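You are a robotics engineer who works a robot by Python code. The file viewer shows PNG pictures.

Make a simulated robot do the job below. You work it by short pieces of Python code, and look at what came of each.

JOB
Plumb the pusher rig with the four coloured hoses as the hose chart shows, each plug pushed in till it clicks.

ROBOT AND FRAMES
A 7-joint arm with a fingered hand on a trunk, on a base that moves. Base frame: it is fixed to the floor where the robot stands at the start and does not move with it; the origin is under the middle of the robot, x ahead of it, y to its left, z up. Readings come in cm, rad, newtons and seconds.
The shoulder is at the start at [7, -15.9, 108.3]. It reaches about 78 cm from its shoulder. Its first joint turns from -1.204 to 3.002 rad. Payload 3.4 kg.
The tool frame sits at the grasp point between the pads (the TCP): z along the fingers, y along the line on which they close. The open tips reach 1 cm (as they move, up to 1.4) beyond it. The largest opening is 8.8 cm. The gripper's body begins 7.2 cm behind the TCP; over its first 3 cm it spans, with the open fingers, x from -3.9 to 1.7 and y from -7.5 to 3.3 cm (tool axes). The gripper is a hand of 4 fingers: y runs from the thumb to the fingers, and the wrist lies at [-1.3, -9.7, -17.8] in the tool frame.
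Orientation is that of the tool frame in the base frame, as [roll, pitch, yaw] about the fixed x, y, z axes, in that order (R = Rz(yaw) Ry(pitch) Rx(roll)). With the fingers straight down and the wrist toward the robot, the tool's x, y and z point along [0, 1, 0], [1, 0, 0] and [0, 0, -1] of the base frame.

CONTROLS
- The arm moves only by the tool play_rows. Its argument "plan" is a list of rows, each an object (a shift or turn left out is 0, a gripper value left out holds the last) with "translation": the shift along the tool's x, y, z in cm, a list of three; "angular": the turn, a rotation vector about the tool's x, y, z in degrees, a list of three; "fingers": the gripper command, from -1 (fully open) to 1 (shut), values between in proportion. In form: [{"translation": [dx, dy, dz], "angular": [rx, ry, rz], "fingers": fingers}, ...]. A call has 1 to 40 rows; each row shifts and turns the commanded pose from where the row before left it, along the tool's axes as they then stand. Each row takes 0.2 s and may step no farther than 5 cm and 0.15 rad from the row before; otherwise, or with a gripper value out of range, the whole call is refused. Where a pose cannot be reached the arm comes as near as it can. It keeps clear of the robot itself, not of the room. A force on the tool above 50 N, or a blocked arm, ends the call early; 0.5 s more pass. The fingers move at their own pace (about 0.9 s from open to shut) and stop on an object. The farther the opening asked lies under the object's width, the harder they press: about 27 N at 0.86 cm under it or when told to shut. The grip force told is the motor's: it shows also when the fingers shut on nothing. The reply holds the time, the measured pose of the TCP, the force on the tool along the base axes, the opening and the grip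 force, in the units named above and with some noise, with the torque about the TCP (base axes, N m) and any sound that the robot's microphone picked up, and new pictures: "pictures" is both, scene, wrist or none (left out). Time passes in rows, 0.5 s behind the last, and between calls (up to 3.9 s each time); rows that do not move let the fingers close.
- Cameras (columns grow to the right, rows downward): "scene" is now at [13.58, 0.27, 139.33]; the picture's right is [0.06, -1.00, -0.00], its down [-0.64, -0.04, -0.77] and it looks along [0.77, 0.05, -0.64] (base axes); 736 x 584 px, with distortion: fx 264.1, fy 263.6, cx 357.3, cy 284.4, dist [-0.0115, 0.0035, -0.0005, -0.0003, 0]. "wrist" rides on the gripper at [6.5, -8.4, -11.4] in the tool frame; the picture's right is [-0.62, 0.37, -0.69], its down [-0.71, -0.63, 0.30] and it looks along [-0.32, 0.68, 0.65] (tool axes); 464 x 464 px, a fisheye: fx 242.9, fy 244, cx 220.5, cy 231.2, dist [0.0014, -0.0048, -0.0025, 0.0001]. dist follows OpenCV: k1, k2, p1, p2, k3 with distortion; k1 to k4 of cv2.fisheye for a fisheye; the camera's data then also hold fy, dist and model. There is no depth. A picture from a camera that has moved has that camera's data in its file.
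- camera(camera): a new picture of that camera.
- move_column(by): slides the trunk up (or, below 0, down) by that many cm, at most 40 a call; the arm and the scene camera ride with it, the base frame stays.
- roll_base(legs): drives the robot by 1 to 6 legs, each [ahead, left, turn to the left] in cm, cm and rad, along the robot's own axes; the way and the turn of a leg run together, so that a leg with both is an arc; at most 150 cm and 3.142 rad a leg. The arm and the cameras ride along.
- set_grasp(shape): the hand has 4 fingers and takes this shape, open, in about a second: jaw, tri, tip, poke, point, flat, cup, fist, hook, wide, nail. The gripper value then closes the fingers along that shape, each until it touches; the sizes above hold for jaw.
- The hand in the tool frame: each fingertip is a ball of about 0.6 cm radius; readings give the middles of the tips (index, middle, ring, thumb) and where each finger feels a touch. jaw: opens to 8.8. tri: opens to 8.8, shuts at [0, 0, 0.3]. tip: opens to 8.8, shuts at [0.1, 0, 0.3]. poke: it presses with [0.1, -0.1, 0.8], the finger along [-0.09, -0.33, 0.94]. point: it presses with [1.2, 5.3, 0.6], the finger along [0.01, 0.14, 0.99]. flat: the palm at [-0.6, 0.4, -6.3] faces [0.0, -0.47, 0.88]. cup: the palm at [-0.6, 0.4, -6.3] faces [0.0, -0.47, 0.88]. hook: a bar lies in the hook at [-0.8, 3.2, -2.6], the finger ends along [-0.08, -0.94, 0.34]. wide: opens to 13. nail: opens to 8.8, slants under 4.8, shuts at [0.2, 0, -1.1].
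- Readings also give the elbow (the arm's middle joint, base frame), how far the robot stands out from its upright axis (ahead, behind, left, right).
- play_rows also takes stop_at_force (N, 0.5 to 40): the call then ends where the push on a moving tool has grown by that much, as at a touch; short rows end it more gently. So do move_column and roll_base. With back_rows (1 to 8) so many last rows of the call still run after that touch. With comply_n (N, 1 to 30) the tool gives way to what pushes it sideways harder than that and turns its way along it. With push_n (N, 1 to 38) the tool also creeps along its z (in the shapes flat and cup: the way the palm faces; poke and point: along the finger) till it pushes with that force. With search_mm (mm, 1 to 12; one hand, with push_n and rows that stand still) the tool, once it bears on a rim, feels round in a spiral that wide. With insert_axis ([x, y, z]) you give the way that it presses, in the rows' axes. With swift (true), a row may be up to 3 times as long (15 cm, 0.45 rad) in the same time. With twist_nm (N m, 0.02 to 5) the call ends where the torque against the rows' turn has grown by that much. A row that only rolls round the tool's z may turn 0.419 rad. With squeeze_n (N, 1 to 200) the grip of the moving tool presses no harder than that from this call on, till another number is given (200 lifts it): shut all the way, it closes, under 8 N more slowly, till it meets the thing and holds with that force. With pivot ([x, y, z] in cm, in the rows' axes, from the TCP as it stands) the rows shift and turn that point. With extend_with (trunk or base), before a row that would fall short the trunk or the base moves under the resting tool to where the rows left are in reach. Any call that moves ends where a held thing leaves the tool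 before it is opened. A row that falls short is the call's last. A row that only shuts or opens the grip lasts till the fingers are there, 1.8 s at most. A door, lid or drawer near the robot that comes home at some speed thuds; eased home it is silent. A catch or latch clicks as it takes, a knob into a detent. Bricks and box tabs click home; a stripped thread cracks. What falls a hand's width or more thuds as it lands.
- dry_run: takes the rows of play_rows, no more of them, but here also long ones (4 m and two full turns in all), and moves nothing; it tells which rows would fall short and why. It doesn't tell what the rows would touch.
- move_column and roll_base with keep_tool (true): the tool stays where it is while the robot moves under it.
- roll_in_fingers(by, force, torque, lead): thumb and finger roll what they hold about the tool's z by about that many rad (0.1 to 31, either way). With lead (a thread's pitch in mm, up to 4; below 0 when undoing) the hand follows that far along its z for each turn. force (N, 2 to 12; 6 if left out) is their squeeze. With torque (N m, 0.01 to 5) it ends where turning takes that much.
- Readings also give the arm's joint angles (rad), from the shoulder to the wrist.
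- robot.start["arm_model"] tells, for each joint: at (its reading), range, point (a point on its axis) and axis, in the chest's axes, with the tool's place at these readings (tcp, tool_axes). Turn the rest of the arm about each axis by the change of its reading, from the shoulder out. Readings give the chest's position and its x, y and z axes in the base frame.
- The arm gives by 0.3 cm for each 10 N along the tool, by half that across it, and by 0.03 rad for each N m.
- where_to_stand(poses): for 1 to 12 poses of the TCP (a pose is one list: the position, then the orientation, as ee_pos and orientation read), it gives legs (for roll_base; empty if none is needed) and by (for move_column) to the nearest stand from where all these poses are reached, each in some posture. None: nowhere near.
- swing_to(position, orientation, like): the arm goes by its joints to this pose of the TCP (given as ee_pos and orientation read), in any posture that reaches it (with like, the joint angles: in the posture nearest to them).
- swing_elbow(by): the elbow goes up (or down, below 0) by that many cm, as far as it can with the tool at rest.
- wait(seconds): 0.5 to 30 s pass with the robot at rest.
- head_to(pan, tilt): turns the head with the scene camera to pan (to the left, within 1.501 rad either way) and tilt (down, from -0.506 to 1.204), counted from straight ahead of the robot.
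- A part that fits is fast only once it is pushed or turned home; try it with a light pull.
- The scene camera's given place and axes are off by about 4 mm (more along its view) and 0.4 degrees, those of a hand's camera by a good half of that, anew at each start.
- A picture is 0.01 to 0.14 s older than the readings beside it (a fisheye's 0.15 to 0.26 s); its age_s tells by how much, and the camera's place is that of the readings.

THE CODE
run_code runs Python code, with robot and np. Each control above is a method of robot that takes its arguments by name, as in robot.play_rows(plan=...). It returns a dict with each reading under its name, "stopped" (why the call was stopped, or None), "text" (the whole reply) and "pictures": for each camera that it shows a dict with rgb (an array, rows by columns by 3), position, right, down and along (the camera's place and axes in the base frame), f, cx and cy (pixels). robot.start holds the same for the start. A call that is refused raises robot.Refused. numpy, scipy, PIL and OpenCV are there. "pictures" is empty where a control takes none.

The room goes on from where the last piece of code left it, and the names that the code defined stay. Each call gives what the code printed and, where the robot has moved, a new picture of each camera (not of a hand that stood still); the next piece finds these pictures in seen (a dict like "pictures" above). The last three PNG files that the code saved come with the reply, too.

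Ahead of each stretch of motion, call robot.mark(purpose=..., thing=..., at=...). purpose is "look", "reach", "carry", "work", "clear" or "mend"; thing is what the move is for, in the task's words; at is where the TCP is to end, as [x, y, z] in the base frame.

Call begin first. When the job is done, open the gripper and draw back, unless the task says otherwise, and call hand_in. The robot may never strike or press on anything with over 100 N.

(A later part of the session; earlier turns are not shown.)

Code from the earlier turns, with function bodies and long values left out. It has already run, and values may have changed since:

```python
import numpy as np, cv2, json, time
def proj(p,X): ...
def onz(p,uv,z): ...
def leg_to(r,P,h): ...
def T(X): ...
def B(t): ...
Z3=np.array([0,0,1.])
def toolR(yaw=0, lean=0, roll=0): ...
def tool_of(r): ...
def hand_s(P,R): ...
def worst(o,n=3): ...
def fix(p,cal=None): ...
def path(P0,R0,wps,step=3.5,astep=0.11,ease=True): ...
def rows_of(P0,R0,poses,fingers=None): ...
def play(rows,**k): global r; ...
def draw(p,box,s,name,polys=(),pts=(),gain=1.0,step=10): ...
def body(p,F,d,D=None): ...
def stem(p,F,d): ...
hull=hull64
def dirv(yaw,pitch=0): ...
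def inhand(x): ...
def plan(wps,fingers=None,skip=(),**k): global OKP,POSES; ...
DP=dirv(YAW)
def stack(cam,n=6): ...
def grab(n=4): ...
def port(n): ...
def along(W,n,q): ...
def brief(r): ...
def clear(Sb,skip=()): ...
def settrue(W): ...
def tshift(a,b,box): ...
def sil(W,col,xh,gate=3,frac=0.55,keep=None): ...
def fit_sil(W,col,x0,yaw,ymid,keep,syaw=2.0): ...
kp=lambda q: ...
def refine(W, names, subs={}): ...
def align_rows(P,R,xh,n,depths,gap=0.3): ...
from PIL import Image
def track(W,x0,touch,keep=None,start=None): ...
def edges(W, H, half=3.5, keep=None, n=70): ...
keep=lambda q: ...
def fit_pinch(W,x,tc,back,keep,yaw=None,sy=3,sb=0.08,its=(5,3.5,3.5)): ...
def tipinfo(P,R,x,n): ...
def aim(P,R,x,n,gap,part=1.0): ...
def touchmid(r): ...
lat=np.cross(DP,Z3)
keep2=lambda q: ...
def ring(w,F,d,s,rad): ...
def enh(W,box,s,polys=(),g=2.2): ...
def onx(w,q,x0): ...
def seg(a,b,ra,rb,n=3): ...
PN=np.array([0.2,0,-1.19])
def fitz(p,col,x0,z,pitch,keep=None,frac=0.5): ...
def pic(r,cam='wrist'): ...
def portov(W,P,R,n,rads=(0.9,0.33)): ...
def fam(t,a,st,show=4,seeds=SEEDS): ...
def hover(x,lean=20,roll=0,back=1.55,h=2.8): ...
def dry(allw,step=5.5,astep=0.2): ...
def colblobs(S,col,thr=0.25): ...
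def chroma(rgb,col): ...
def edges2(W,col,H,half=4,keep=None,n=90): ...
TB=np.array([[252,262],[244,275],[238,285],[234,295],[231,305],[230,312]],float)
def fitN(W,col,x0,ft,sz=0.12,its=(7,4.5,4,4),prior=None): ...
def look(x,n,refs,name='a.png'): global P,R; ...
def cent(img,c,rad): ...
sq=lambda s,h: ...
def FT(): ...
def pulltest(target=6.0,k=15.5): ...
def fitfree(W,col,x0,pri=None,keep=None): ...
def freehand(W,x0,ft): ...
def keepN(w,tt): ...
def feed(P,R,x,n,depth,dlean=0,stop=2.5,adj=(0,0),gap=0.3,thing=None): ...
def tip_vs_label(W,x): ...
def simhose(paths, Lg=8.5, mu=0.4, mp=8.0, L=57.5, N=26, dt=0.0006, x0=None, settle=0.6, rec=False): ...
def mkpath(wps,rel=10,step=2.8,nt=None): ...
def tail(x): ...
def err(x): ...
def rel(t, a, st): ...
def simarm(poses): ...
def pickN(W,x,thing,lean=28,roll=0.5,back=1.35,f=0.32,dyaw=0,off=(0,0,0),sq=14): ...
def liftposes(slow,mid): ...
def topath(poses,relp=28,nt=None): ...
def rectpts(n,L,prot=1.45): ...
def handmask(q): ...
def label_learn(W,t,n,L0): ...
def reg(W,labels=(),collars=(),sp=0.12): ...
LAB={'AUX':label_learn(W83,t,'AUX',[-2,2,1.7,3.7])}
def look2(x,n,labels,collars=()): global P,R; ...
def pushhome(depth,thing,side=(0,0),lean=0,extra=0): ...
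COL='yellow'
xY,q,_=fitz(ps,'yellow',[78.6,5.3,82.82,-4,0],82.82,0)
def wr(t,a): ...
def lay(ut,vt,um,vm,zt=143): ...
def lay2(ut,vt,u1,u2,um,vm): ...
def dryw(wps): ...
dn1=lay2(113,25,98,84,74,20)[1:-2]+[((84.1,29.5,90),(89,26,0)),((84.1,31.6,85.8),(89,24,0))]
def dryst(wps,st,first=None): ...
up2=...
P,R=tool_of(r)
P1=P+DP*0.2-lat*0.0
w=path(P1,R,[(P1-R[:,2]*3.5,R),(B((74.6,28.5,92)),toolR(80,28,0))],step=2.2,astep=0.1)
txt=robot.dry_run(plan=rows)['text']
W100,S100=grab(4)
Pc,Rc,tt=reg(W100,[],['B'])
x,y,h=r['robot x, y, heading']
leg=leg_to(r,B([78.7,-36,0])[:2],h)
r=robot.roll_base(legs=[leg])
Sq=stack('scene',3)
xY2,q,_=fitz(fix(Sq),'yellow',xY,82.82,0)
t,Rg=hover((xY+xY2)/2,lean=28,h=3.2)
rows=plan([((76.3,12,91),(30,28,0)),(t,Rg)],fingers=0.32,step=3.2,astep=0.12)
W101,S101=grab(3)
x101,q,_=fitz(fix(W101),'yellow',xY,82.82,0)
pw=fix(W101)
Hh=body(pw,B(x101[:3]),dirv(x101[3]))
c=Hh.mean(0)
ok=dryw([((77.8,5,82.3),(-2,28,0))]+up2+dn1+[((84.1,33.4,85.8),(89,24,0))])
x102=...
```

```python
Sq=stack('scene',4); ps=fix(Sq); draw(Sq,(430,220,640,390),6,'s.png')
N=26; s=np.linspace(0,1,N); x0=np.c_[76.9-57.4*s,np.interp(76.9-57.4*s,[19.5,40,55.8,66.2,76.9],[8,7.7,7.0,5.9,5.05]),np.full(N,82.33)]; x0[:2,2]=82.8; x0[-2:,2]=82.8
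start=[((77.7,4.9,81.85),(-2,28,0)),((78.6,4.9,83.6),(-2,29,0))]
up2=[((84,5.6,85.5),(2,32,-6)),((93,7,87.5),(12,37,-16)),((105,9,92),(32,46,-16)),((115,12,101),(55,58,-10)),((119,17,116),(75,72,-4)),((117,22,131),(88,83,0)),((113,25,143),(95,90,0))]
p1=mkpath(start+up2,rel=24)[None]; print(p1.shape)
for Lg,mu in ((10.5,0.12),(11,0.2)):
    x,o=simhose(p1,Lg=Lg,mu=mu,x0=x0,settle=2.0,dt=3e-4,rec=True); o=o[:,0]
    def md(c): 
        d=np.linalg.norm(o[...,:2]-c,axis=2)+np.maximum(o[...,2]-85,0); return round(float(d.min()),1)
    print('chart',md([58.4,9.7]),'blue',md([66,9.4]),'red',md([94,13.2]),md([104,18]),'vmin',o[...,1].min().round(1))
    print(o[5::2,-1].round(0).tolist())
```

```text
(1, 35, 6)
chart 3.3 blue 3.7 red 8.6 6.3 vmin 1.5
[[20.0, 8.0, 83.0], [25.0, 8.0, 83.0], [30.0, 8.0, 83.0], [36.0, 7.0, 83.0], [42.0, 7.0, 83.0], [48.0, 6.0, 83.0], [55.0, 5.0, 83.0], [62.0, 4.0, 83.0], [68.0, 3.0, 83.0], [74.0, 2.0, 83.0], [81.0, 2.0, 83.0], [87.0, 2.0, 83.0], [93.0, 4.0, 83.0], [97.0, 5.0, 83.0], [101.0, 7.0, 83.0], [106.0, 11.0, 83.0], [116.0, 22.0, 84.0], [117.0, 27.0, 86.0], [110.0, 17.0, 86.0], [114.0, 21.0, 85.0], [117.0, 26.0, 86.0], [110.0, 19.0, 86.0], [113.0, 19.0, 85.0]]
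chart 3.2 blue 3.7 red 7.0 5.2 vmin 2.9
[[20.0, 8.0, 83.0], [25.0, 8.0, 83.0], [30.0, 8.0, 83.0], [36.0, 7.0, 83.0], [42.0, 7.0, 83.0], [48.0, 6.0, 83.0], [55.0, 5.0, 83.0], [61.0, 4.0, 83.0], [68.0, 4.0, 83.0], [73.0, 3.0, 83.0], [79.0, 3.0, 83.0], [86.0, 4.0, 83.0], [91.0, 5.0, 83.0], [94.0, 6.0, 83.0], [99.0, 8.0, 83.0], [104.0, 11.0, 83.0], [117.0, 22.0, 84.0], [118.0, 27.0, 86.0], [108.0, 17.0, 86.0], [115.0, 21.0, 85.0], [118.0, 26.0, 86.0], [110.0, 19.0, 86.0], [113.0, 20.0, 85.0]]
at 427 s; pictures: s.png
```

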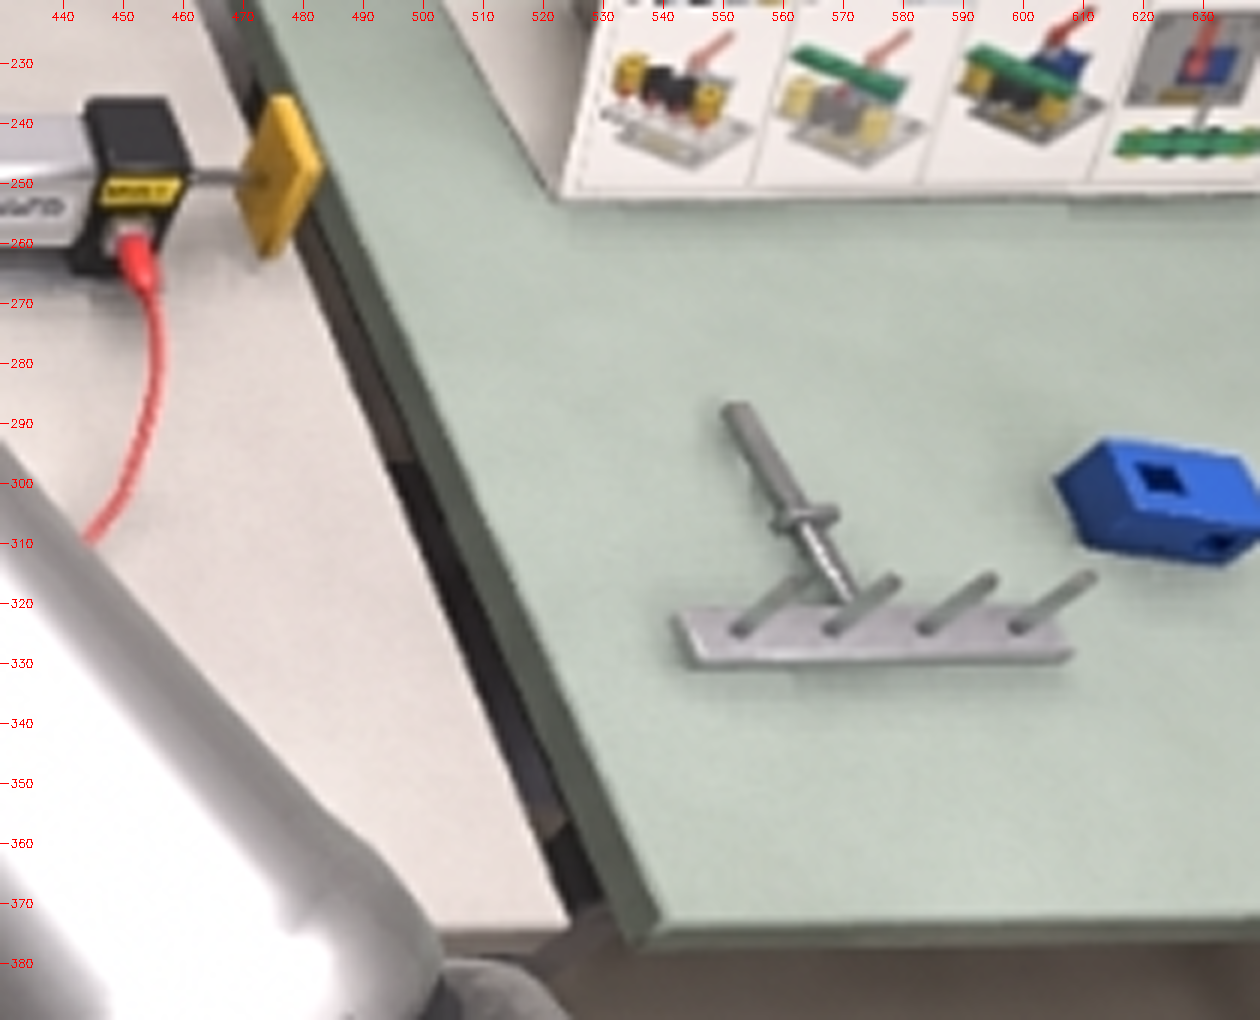

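```python
for nm,px in dict(m1=(494.5,298),m2=(524.5,374),m0=(479,262),s1=(508.5,298),s2=(540,373),s0=(492.5,262),comb=(545,330),bolt=(552,288)).items(): print(nm,T(onz(ps,np.array(px,float),82.1)).round(1))
up2=[((84,5.9,85.5),(0,32,-6)),((93,8,87.5),(7,37,-17)),((105,11.5,92),(22,46,-18)),((115,15,101),(45,58,-12)),((118.5,19,116),(70,72,-4)),((116.5,23,131),(86,83,0)),((113.5,25,143),(95,90,0))]
p1=mkpath(start+up2,rel=24)[None]; print(p1.shape)
for Lg,mu in ((10.5,0.12),(11,0.2)):
    x,o=simhose(p1,Lg=Lg,mu=mu,x0=x0,settle=2.0,dt=3e-4,rec=True); o=o[:,0]
    print('chart',md([58.4,9.7]),'blue',md([66,9.4]),'red',md([94,13.2]),md([104,18]),'vmin',o[...,1].min().round(1))
    print(o[5::2,-1].round(0).tolist())
rows=plan(start[1:]+up2,fingers=1.0,step=3.0,astep=0.11,skip=('table',)); print(simarm(POSES))
```

```text
m1 [120.4  21.7  82.1]
m2 [119.8  -1.8  82.1]
m0 [120.4  36.8  82.1]
s1 [124.7  21.5  82.1]
s2 [123.8  -1.7  82.1]
s0 [125.   36.7  82.1]
comb [130.8  10.3  82.1]
bolt [140.   24.9  82.1]
(1, 35, 6)
chart 3.2 blue 3.0 red 5.6 5.1 vmin 4.6
[[20.0, 8.0, 83.0], [25.0, 8.0, 83.0], [30.0, 8.0, 83.0], [36.0, 7.0, 83.0], [41.0, 7.0, 83.0], [47.0, 6.0, 83.0], [53.0, 6.0, 83.0], [60.0, 6.0, 83.0], [66.0, 5.0, 83.0], [72.0, 5.0, 83.0], [79.0, 5.0, 83.0], [85.0, 5.0, 83.0], [91.0, 7.0, 83.0], [95.0, 7.0, 83.0], [99.0, 9.0, 83.0], [104.0, 12.0, 83.0], [116.0, 22.0, 84.0], [119.0, 27.0, 86.0], [110.0, 18.0, 86.0], [114.0, 20.0, 85.0], [118.0, 25.0, 86.0], [111.0, 19.0, 86.0], [112.0, 19.0, 85.0]]
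chart 3.1 blue 2.9 red 4.3 4.7 vmin 4.9
[[20.0, 8.0, 83.0], [25.0, 8.0, 83.0], [30.0, 8.0, 83.0], [36.0, 7.0, 83.0], [41.0, 7.0, 83.0], [47.0, 7.0, 83.0], [53.0, 6.0, 83.0], [60.0, 6.0, 83.0], [66.0, 6.0, 83.0], [72.0, 6.0, 83.0], [78.0, 6.0, 83.0], [84.0, 6.0, 83.0], [90.0, 7.0, 83.0], [93.0, 8.0, 83.0], [97.0, 10.0, 83.0], [103.0, 13.0, 83.0], [117.0, 22.0, 84.0], [119.0, 26.0, 86.0], [108.0, 18.0, 86.0], [115.0, 21.0, 85.0], [119.0, 25.0, 86.0], [110.0, 19.0, 86.0], [113.0, 20.0, 85.0]]
32 rows; min hand clearance (('plugPULL', 13.5, 51), 11) every row is in reach
(('table', 14.3, 15), array([ 3.15,  0.65, -0.85,  1.  , -2.  ,  1.33,  0.05]))
at 427 s; pictures: scene, wrist
```

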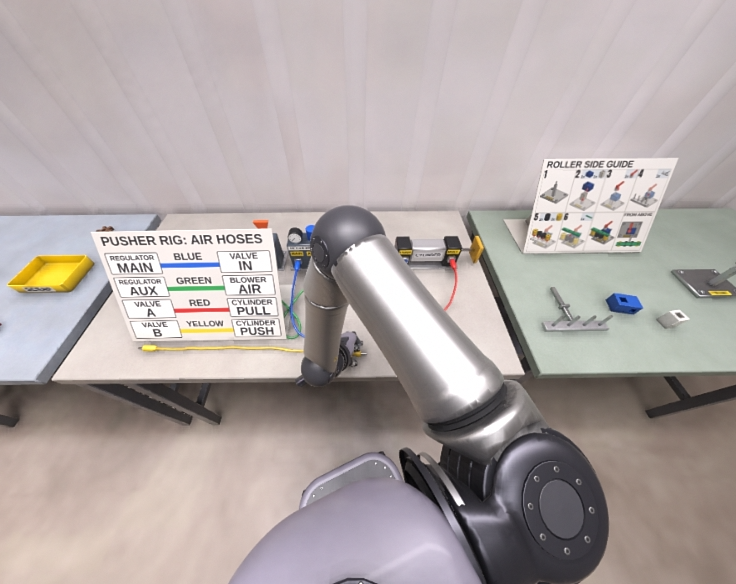

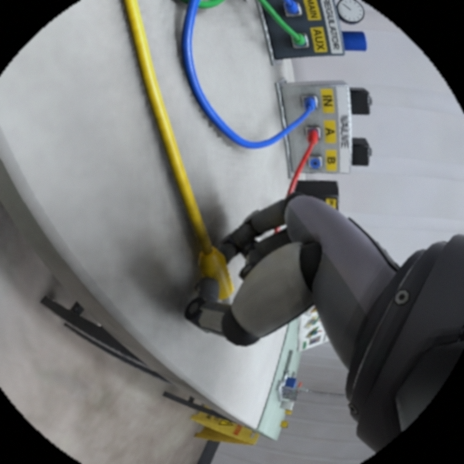

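```python
ok=dry(start[1:]+up2+dn1+[((84.1,33.4,85.8),(89,24,0))],step=6,astep=0.2)
rows=plan(start[1:]+up2,fingers=1.0,step=3.0,astep=0.11,skip=('table',))
if ok and OKP:
    robot.mark(purpose='carry',thing='yellow hose toward valve B, lifted to lay its tail to the right',at=POSES[-1][0].tolist())
    play(rows,pictures='both')
    W103=pic(r); x103,im=fitN(W103,COL,x102,r['fingertips']); Image.fromarray(im).save('a.png')
```

```text
30 every row is in reach 
32 rows; min hand clearance (('plugPULL', 13.5, 51), 11) every row is in reach
t 434.8 | TCP [113.29  24.84 142.92] F(u,v,z) [ 0.3  0.1 -1. ] mean None open 0.91 grip 13.9
  q [2.77, 0.431, -1.326, 1.059, -1.311, 1.689, -0.002] elbow [100. -10. 141.] base [ 78.4 -35.9] 21.7 chest z 118.96
   fingertips: [[0.28, 0.93, -1.1], [-0.69, -0.19, -4.81], [-2.14, -0.38, -5.48], [0.17, -1.36, -1.2]]
   touch: [[0.15, 0.56, -0.95], -, -, [0.24, -1.0, -1.21]]
x [-1.37 -0.31 -0.78 -2.48 12.67] tip [-2.84 -0.38 -0.45] back 1.64 axis-mid [ 0.   -0.03  0.01] rms 0.34 50
at 435 s; pictures: scene, wrist, a.png
```

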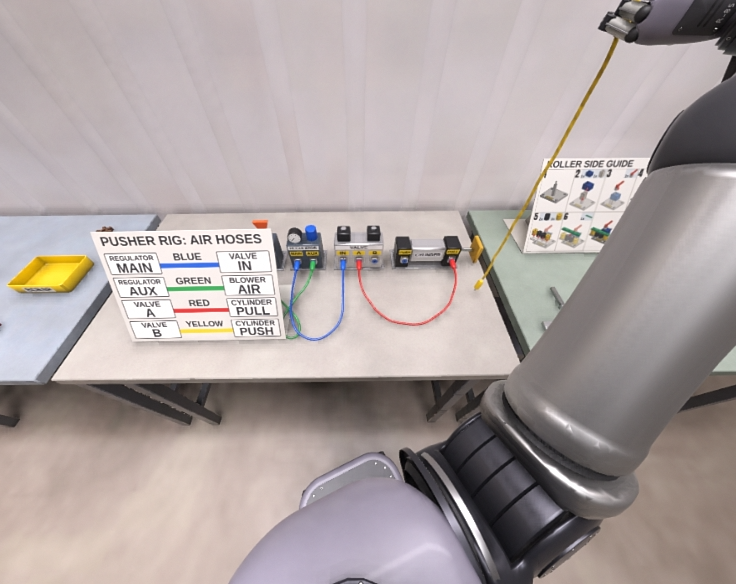

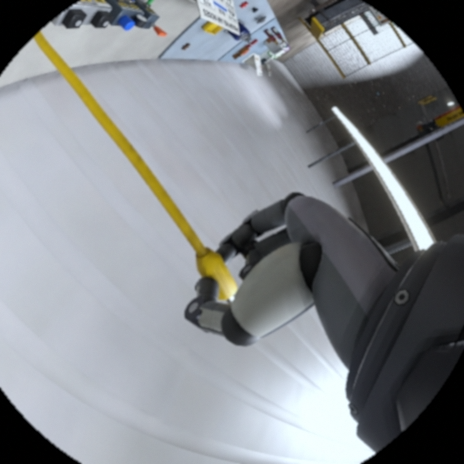

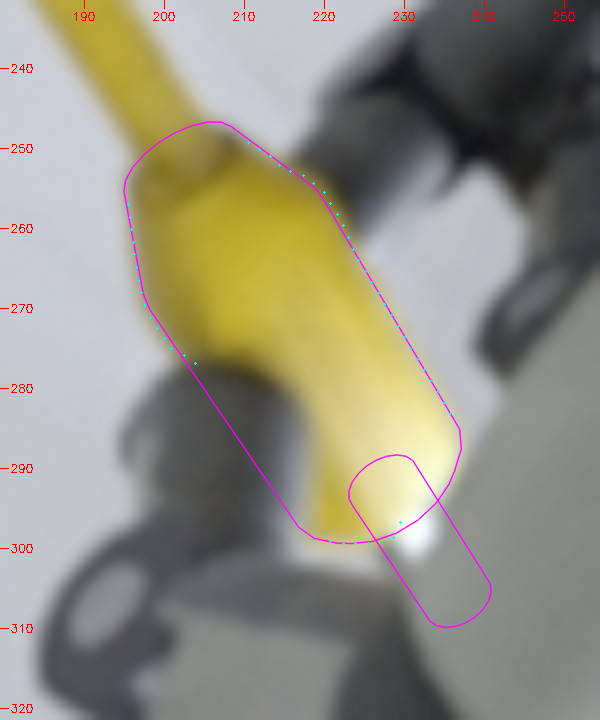

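```python
ims=[]
for i in range(3):
    p=pic2=stack('scene',1); ims.append(draw(p,(440,245,520,315),5,None)); 
    c=chroma(p,'yellow') if False else None
Image.fromarray(np.hstack(ims)).save('s.png')
ps=fix(p)
for z in (85,86,87): print(T(onz(ps,np.array([478.,290.]),z)).round(1))
P,R=tool_of(r); print(T(P+R@PN))
def lay3(u1,u2,um,vm,l3=50):
    return [((113.3,24.85,142.9),(95,90,0)),((112.3,25,139),(95,88,0)),((u1,24.5,129),(94,78,0)),((u2,24,116),(92,66,0)),((um,vm,100),(90,l3,0)),((0.4*um+0.6*84.3,27.5,92),(89,32,0)),((84.1,31.6,85.8),(89,20,0)),((84.1,33.4,85.8),(89,20,0))]
fam3=[(102,90,80,22),(100,87,78,20),(98,84,74,20),(96,80,70,18),(99,86,76,16),(99,86,78,13)]
pp=[mkpath(lay3(*f),rel=12) for f in fam3]; nt=max(len(p) for p in pp); pp=np.array([mkpath(lay3(*f),rel=12,nt=nt) for f in fam3]); print(pp.shape)
res={}
for Lg,mu in ((10.5,0.12),(10.5,0.16),(11,0.2),(10,0.3)):
    res[(Lg,mu)]=simhose(pp,Lg=Lg,mu=mu,settle=1.2,dt=3e-4,rec=True)
for i,f in enumerate(fam3):
    s=[]
    for k,(x,o) in res.items():
        e=o[:,i,-1]; s.append(f'{tail(x[i])[0]} z{e[:,2].min():.1f}')
    print(f,' | '.join(s))
```

```text
[114.7  22.7  85. ]
[114.1  22.   86. ]
[113.5  21.2  87. ]
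[113.385  23.651 142.719]
(6, 35, 6)
(102, 90, 80, 22) [127.   15.8  17.5  10.9] z79.5 | [125.6  20.6  32.   11.5] z80.9 | [122.8  26.6  45.1  12.3] z81.8 | [117.6  24.8  62.2   9. ] z82.8
(100, 87, 78, 20) [126.6  10.6   6.5   9.3] z80.5 | [124.1  20.   28.3  10.8] z79.6 | [122.4  24.2  41.3  11.2] z81.6 | [115.1  26.1  68.6   8.8] z82.8
(98, 84, 74, 20) [126.2   8.6   3.    8.2] z81.1 | [123.1  19.5  31.   10. ] z81.3 | [121.5  23.7  43.   10.6] z82.8 | [115.4  26.8  69.5   9.3] z82.8
(96, 80, 70, 18) [125.4   6.3  -0.3   6.3] z81.4 | [122.7  17.1  26.4   9.2] z81.4 | [121.1  19.8  35.2   9.3] z82.8 | [115.5  25.9  55.7   9.2] z82.8
(99, 86, 76, 16) [125.9  10.3   7.8   8.6] z81.6 | [123.2  20.   31.8  10.1] z81.6 | [121.7  22.9  41.5  10.3] z82.8 | [114.8  26.7  69.    9. ] z82.8
(99, 86, 78, 13) [126.3   9.9   5.7   8.8] z81.2 | [123.5  21.1  33.5  10.6] z81.6 | [122.1  23.8  40.9  10.9] z81.0 | [115.8  26.1  67.    9. ] z82.8
at 441 s; pictures: s.png
```

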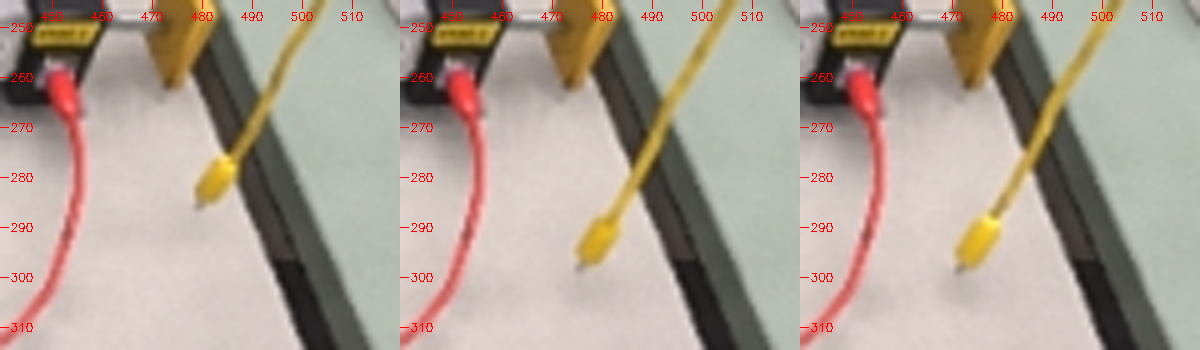

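```python
Rb=toolR(90.5,22,0); F,d=inhand(x103); tipw=B(port('B'))-2.4*DP+Z3*1.8; Pb=tipw-Rb@(F+1.5*d); print(T(Pb))
dn=[((112.3,25,139),(95,92,0)),((98.5,24.5,129),(94,92,0)),((84.5,24,116),(92,84,0)),((75.5,21,100.5),(90,62,0)),((80.3,26,92),(90,38,0)),(T(Pb),Rb)]
p1=mkpath([((113.3,24.85,142.9),(95,90,0))]+dn+[((84.1,31.6,85.8),(89,18,0)),((84.1,33.4,85.8),(89,18,0))],rel=13)[None]
for Lg,mu in ((10.5,0.12),(10.5,0.16),(11,0.2)):
    x,o=simhose(p1,Lg=Lg,mu=mu,settle=1.2,dt=3e-4,rec=True); o=o[:,0]; print(tail(x[0]),o[:,-1,2].min().round(1),'vmin',o[...,1].min().round(1),'umin',o[...,0].min().round(1))
rows=plan(dn,fingers=1.0,step=2.8,astep=0.11); print(simarm(POSES))
```

```text
[83.752 28.754 87.331]
[[ 83.8  -1.6 130.6  -1.7]] 57.6 vmin -7.9 umin 75.2
[[121.1   7.5  11.2   5.1]] 81.6 vmin 5.1 umin 75.5
[[120.4  13.6  24.9   7. ]] 81.7 vmin 6.4 umin 75.5
30 rows; min hand clearance (('plugA', 1.5, 52), 29) every row is in reach
(('coils', 13.8, 15), array([ 1.85,  0.12, -0.52,  1.27, -1.5 ,  1.01,  0.35]))
at 445 s; pictures: scene, wrist
```

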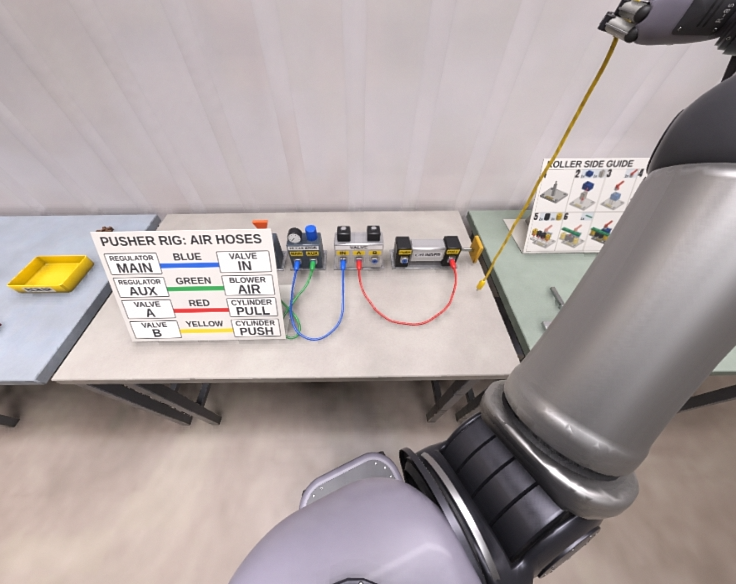

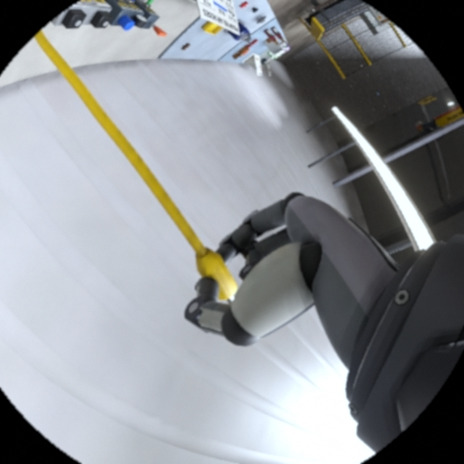

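```python
def lay4(u1,u2,um,vm,l1,l2,l3,vv=24.5):
    return [((113.3,24.85,142.9),(95,90,0)),((112.3,25,139),(95,90,0)),((u1,vv+0.3,129),(94,l1,0)),((u2,vv,116),(92,l2,0)),((um,vm,100.5),(90,l3,0)),((0.4*um+0.6*84,0.4*vm+0.6*29,92),(90,36,0)),(T(Pb),(90.5,22,0))]
fin=[((84.1,31.6,85.8),(89,18,0)),((84.1,33.4,85.8),(89,18,0))]
fam4=[(99,86,78,22,88,78,58),(100,88,81,24,88,78,58),(99,86,78,24,88,78,58,27),(99,86,76,24,90,82,60,28),(100,87,78,20,78,66,50),(99,85,76,22,82,72,54,26),(101,90,84,26,90,82,60,26)]
pp=[mkpath(lay4(*f),rel=13) for f in fam4]
def full(f):
    a=mkpath(lay4(*f),rel=13); b=mkpath([lay4(*f)[-1]]+fin,rel=13,step=1.0); return np.vstack([a,np.repeat(a[-1:],4,0),b])
pp=[full(f) for f in fam4]; nt=max(len(p) for p in pp); pp=np.array([np.vstack([p,np.repeat(p[-1:],nt-len(p),0)]) for p in pp]); print(pp.shape)
res={}
for Lg,mu in ((10.5,0.10),(10.5,0.13),(10.5,0.16),(11,0.2),(10.5,0.25)):
    res[(Lg,mu)]=simhose(pp,Lg=Lg,mu=mu,settle=0.8,dt=3e-4,rec=True)
for i,f in enumerate(fam4):
    print(f,' | '.join(f'{tail(x[i])[0].round(0)} z{o[:,i,-1,2].min():.0f}' for k,(x,o) in res.items()))
```

```text
(7, 42, 6)
(99, 86, 78, 22, 88, 78, 58) [128.  11.   7.  10.] z82 | [127.  17.  21.  11.] z82 | [124.  22.  34.  11.] z80 | [124.  24.  34.  12.] z80 | [126.  24.  35.  13.] z83
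(100, 88, 81, 24, 88, 78, 58) [128.  11.   6.  10.] z81 | [128.  16.  18.  11.] z82 | [127.  21.  30.  12.] z81 | [126.  24.  37.  13.] z83 | [123.  26.  46.  12.] z82
(99, 86, 78, 24, 88, 78, 58, 27) [128.  12.   8.  10.] z82 | [127.  17.  22.  11.] z82 | [127.  20.  29.  12.] z81 | [125.  23.  39.  12.] z81 | [125.  25.  33.  14.] z76
(99, 86, 76, 24, 90, 82, 60, 28) [128.  11.   7.  10.] z81 | [127.  16.  19.  11.] z80 | [127.  20.  29.  12.] z82 | [126.  23.  36.  12.] z83 | [126.  28.  41.  14.] z82
(100, 87, 78, 20, 78, 66, 50) [127.   7.  -1.   7.] z80 | [126.  17.  22.  11.] z80 | [126.  17.  20.  11.] z79 | [124.  23.  36.  12.] z80 | [122.  26.  47.  12.] z82
(99, 85, 76, 22, 82, 72, 54, 26) [127.   8.   1.   8.] z81 | [127.  12.  12.  10.] z80 | [126.  16.  19.  11.] z80 | [124.  22.  31.  11.] z80 | [122.  28.  50.  12.] z81
(101, 90, 84, 26, 90, 82, 60, 26) [129.  12.   7.  11.] z82 | [129.  16.  15.  12.] z81 | [130.  19.  20.  14.] z81 | [129.  23.  28.  14.] z83 | [127.  16.  23.  10.] z79
at 445 s; pictures: none, as the robot has not moved
```

```python
dn=lay4(99,86,77.5,22,86,76,56,25)[1:-1]+[(T(Pb),Rb)]
rows=plan(dn,fingers=1.0,step=2.8,astep=0.11); print(simarm(POSES))
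if OKP:
    robot.mark(purpose='carry',thing='yellow plug to valve B',at=POSES[-1][0].tolist())
    play(rows,pictures='both')
    W104,S104=grab(3); x104,im=fitN(W104,COL,x103,r['fingertips']); Image.fromarray(im).save('a.png'); draw(S104,(330,225,600,390),5,'s.png')
```

```text
28 rows; min hand clearance (('plugA', 1.5, 52), 27) every row is in reach
(('coils', 13.8, 15), array([ 1.81,  0.07, -0.6 ,  1.27, -1.42,  1.07,  0.35]))
t 453.8 | TCP [83.68 28.67 87.55] F(u,v,z) [-0.1 -0.2 -0.1] mean None open 0.92 grip 6.4
  q [1.887, 0.131, -0.506, 1.304, -1.52, 0.998, 0.339] elbow [ 85.   3. 125.] base [ 78.4 -35.9] 21.7 chest z 118.52
   fingertips: [[0.31, 0.91, -1.02], [-0.69, -0.19, -4.81], [-2.14, -0.38, -5.48], [0.24, -1.41, -1.12]]
   touch: [[0.23, 0.67, -1.14], -, -, [0.12, -1.0, -1.05]]
x [-1.39 -0.27 -0.89 -0.16  7.08] tip [-2.88 -0.27 -0.71] back 1.67 axis-mid [-0.   -0.01 -0.03] rms 0.25 38
at 454 s; pictures: scene, wrist, a.png, s.png
```

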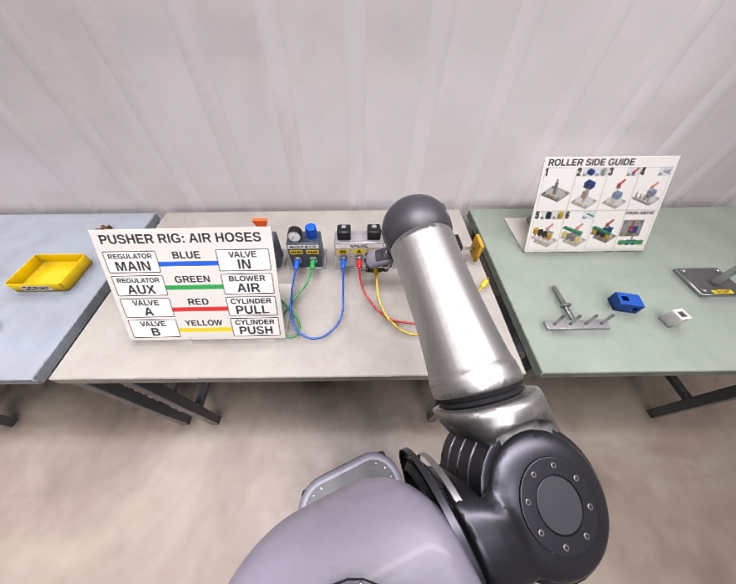

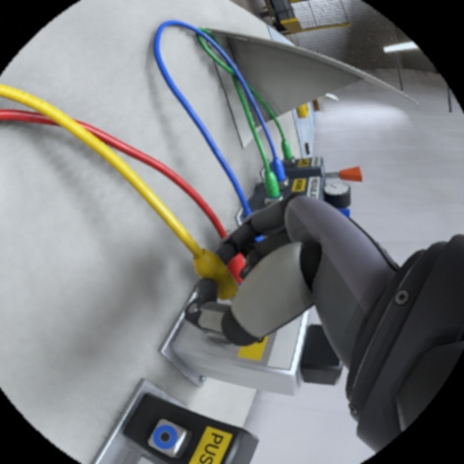

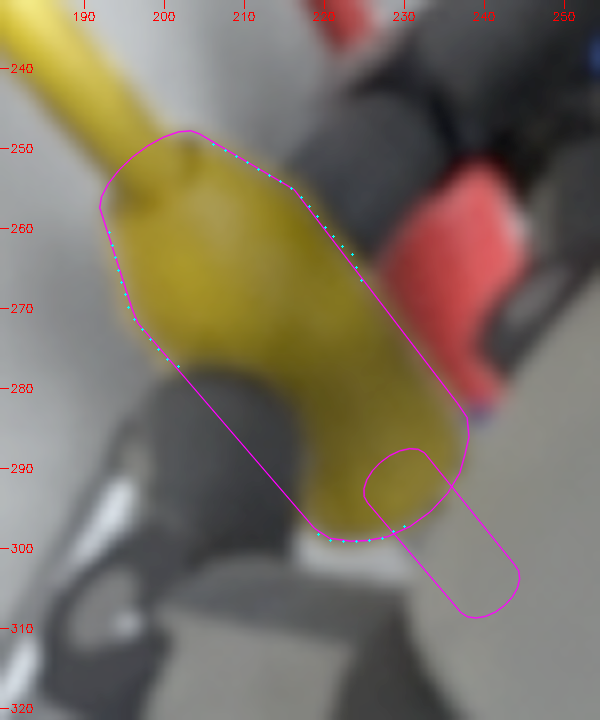

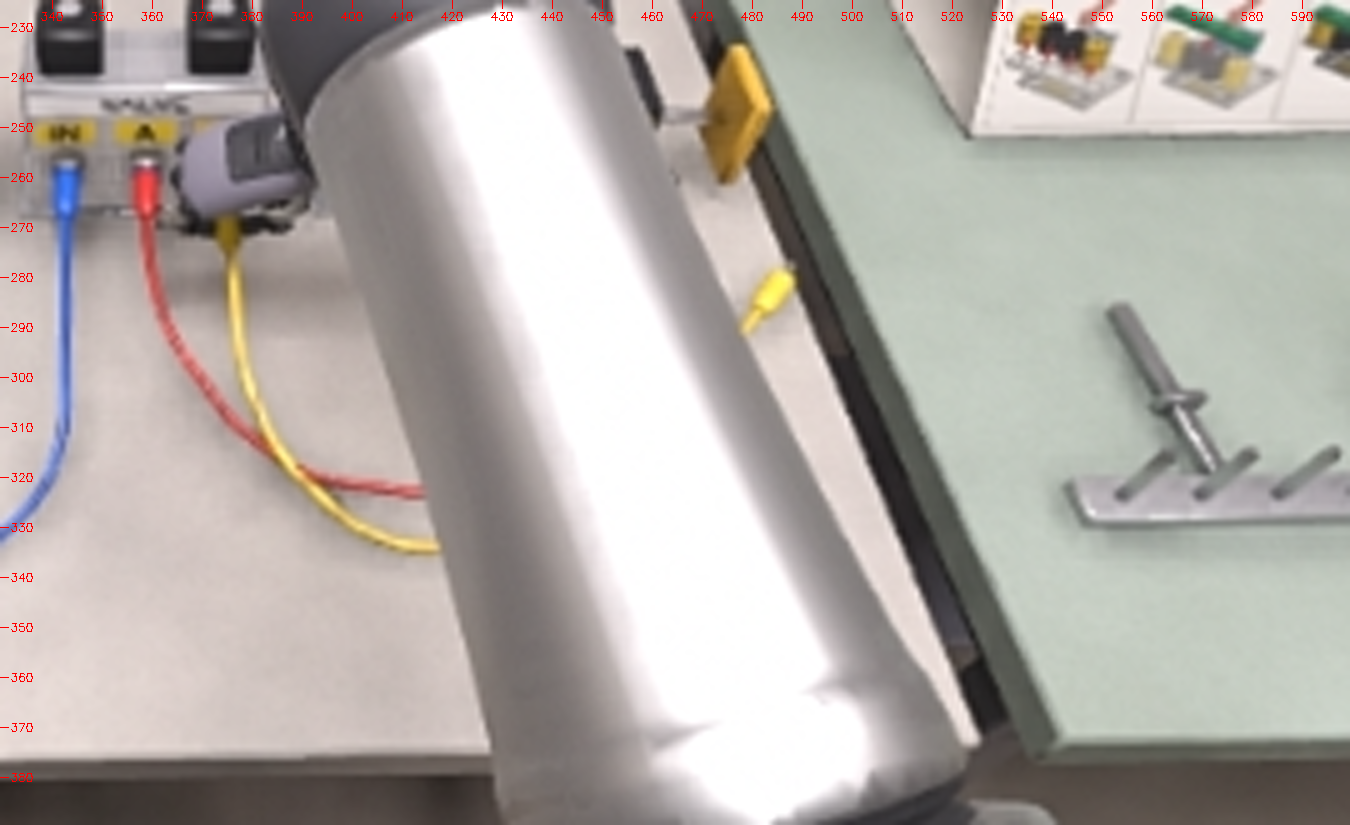

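```python
print(TB[:3],TB[-3:])
Pc,Rc,tt=reg(W104,[('B',LAB['B'])],['PUSH']); tipinfo(Pc,Rc,x104,'B')
p=fix(W104)
draw(W104,(130,300,330,464),5,'a.png',[hull(p,rectpts('B',LAB['B'])-tt),hull(p,rectpts('PUSH',[-2,2,1.7,3.6])-tt)],[proj(p,B(port('PUSH'))-tt)],gain=1.3)
F,d=inhand(x104); tip=F+1.5*d
for ln in (7,10,12,14,16):
    Rn=toolR(89.3,ln,0)
    print(ln,[worst(clear(hand_s(B(port('B'))+(a-0.1)*DP-Rn@tip,Rn),('table','fB')),2) for a in (0.5,1.0,1.75)])
```

```text
[[252. 262.]
 [244. 275.]
 [238. 285.]] [[234. 295.]
 [231. 305.]
 [230. 312.]]
pose correction [-0.09  0.21 -0.13] [36]
tip: right -0.25, along -2.15, up 2.21 | yaw 90.3 pitch 14.9
7 [[('plugA', 0.7, 51), ('valve', 1.0, 39)], [('valve', 0.5, 39), ('plugA', 0.7, 51)], [('valve', -0.2, 39), ('plugA', 0.7, 51)]]
10 [[('plugA', 0.6, 51), ('fA', 1.2, 62)], [('plugA', 0.6, 51), ('valve', 0.9, 39)], [('valve', 0.1, 39), ('plugA', 0.6, 51)]]
12 [[('plugA', 0.5, 51), ('fA', 1.2, 62)], [('plugA', 0.5, 51), ('fA', 1.1, 62)], [('valve', 0.3, 39), ('plugA', 0.5, 51)]]
14 [[('plugA', 0.4, 51), ('fA', 1.3, 62)], [('plugA', 0.4, 51), ('fA', 1.0, 62)], [('plugA', 0.4, 51), ('valve', 0.5, 39)]]
16 [[('plugA', 0.3, 51), ('fA', 1.3, 62)], [('plugA', 0.3, 51), ('fA', 1.0, 62)], [('plugA', 0.4, 51), ('valve', 0.7, 62)]]
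at 454 s; pictures: a.png
```

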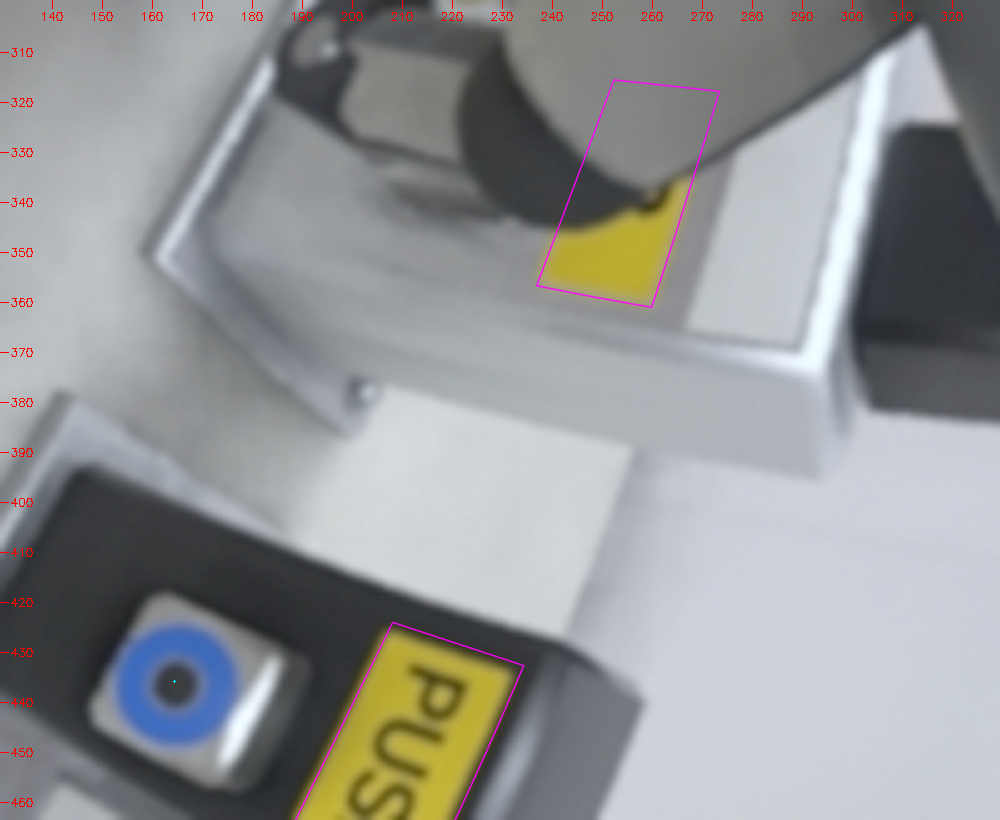

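```python
P1,R1=aim(Pc,Rc,x104,'B',0.7,0.8)
ps_=path(Pc,Rc,[(P1-DP*0.5+Z3*0.15,R1),(P1,R1)],step=0.7,astep=0.05)
rows=rows_of(Pc,Rc,ps_,1.0)+[{}]; txt=robot.dry_run(plan=rows)['text']; print(txt[:40],len(rows),[worst(clear(hand_s(p,Rr),('table',)),1) for p,Rr in ps_[::2]])
if txt.startswith('every'):
    robot.mark(purpose='carry',thing='yellow plug to valve B',at=P1.tolist())
    play(rows,stop_at_force=3,pictures='wrist')
    W105,x105,e=look2(x104,'B',[('B',LAB['B'])],['PUSH'])
```

```text
every row is in reach
fingertips at the  8 [[('plugA', 1.4, 52)], [('plugA', 1.0, 52)], [('plugA', 0.8, 51)], [('plugA', 0.6, 51)]]
t 456.1 | TCP [83.9  29.84 85.77] F(u,v,z) [ 0.5 -0.4 -0.7] mean None open 0.92 grip 6.7
  q [1.7, 0.176, -0.569, 0.934, -1.691, 1.143, 0.766] elbow [ 87.   4. 119.] base [ 78.4 -35.9] 21.7 chest z 118.52
   fingertips: [[0.31, 0.91, -1.02], [-0.69, -0.19, -4.81], [-2.14, -0.38, -5.48], [0.24, -1.41, -1.12]]
   touch: [[0.25, 0.55, -1.06], -, -, [0.16, -0.98, -1.04]]
x [-1.4  -0.23 -0.84  0.79  8.91] tip [-2.88 -0.21 -0.61] back 1.69 axis-mid [-0.01 -0.01 -0.03] rms 0.19 50
pose correction [-0.07  0.13 -0.16] [48]
tip: right -0.06, along -0.76, up -0.18 | yaw 90.5 pitch 1.0
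at 456 s; pictures: scene, wrist, a.png
```

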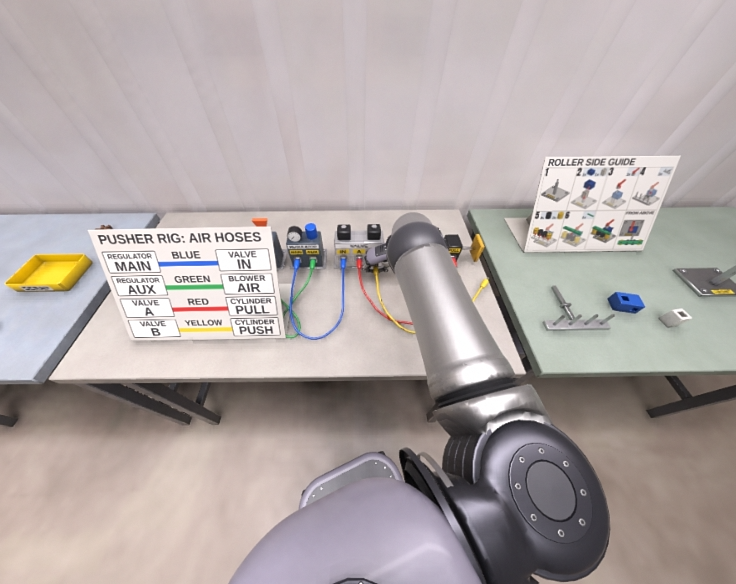

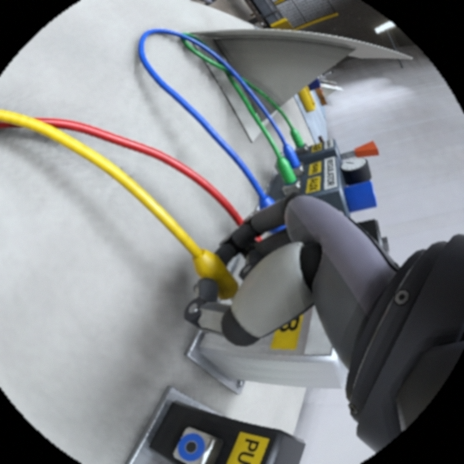

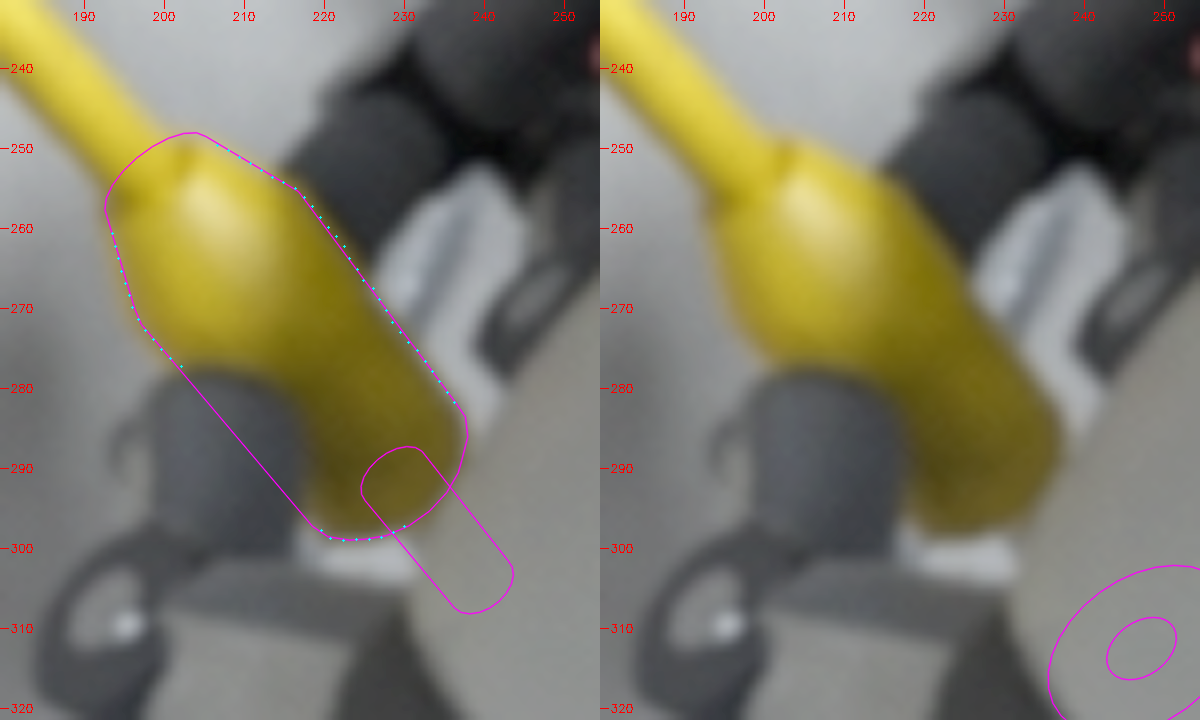

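```python
W106,S106=grab(8)
x106,im=fitN(W106,COL,x105,r['fingertips']); Pc,Rc,tt=reg(W106,[('B',LAB['B'])],['PUSH']); tipinfo(Pc,Rc,x106,'B')
Pd,Rd,_=reg(W106,[('B',LAB['B']),('PUSH',[-2,2,1.7,3.6])],['PUSH']); tipinfo(Pd,Rd,x106,'B')
Pd,Rd,_=reg(W106,[('B',LAB['B'])],[]); tipinfo(Pd,Rd,x106,'B')
tipinfo(*W106['tool'],x106,'B'); Image.fromarray(im).save('a.png')
```

```text
x [-1.39 -0.24 -0.85  0.71  8.82] tip [-2.88 -0.22 -0.62] back 1.68 axis-mid [-0.01 -0.01 -0.03] rms 0.20 50
pose correction [-0.1   0.15 -0.17] [48]
tip: right -0.06, along -0.75, up -0.18 | yaw 90.4 pitch 1.1
pose correction [-0.18  0.13 -0.14] [48, 38]
tip: right -0.14, along -0.76, up -0.16 | yaw 90.4 pitch 1.1
pose correction [ 0.03 -0.01 -0.08] [47]
tip: right 0.08, along -0.91, up -0.09 | yaw 90.4 pitch 1.1
tip: right 0.05, along -0.89, up -0.02 | yaw 90.4 pitch 1.1
at 456 s; pictures: a.png
```

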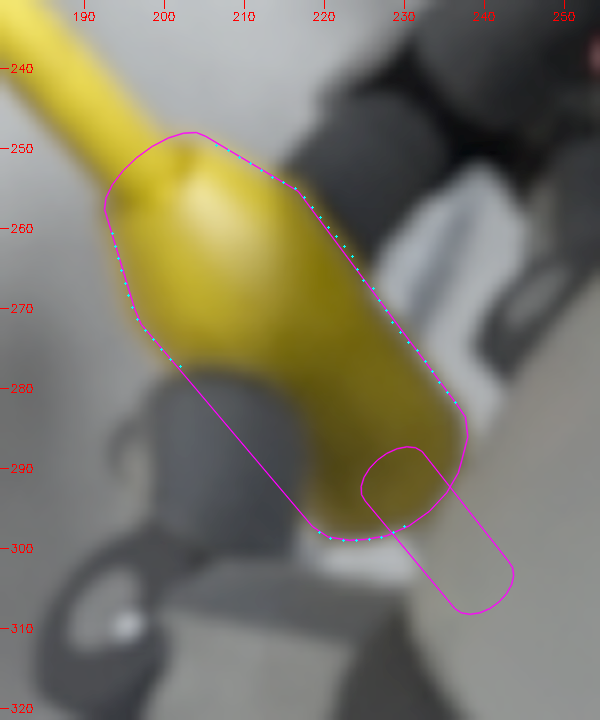

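```python
if feed(Pc,Rc,x106,'B',0.95,stop=4,adj=(-0.02,-0.05),thing='yellow plug into valve B'):
    W107,x107,e=look2(x106,'B',[('B',LAB['B'])],['PUSH'])
```

```text
[('fB', 0.5, 64), ('plugA', 0.7, 51), ('valve', 0.9, 39)]
t 459.1 | TCP [83.9  31.37 85.87] F(u,v,z) [-0.  -2.5  0.5] mean [ 0.2 -2.5 -0.3] open 0.91 grip 14.1
  q [1.63, 0.215, -0.581, 0.768, -1.707, 1.169, 0.859] elbow [ 88.   4. 118.] base [ 78.4 -35.9] 21.7 chest z 118.52
   fingertips: [[0.38, 0.81, -1.07], [-0.69, -0.19, -4.81], [-2.14, -0.38, -5.48], [0.25, -1.37, -1.3]]
   touch: [[0.44, 0.59, -1.05], -, -, [0.27, -1.02, -1.18]]
x [-1.26 -0.29 -0.93  0.4   8.91] tip [-2.74 -0.28 -0.69] back 1.60 axis-mid [ 0.   -0.02  0.01] rms 0.24 51
pose correction [-0.01  0.12 -0.15] [20]
tip: right 0.08, along 0.66, up -0.11 | yaw 90.1 pitch 1.1
at 459 s; pictures: scene, wrist, a.png
```

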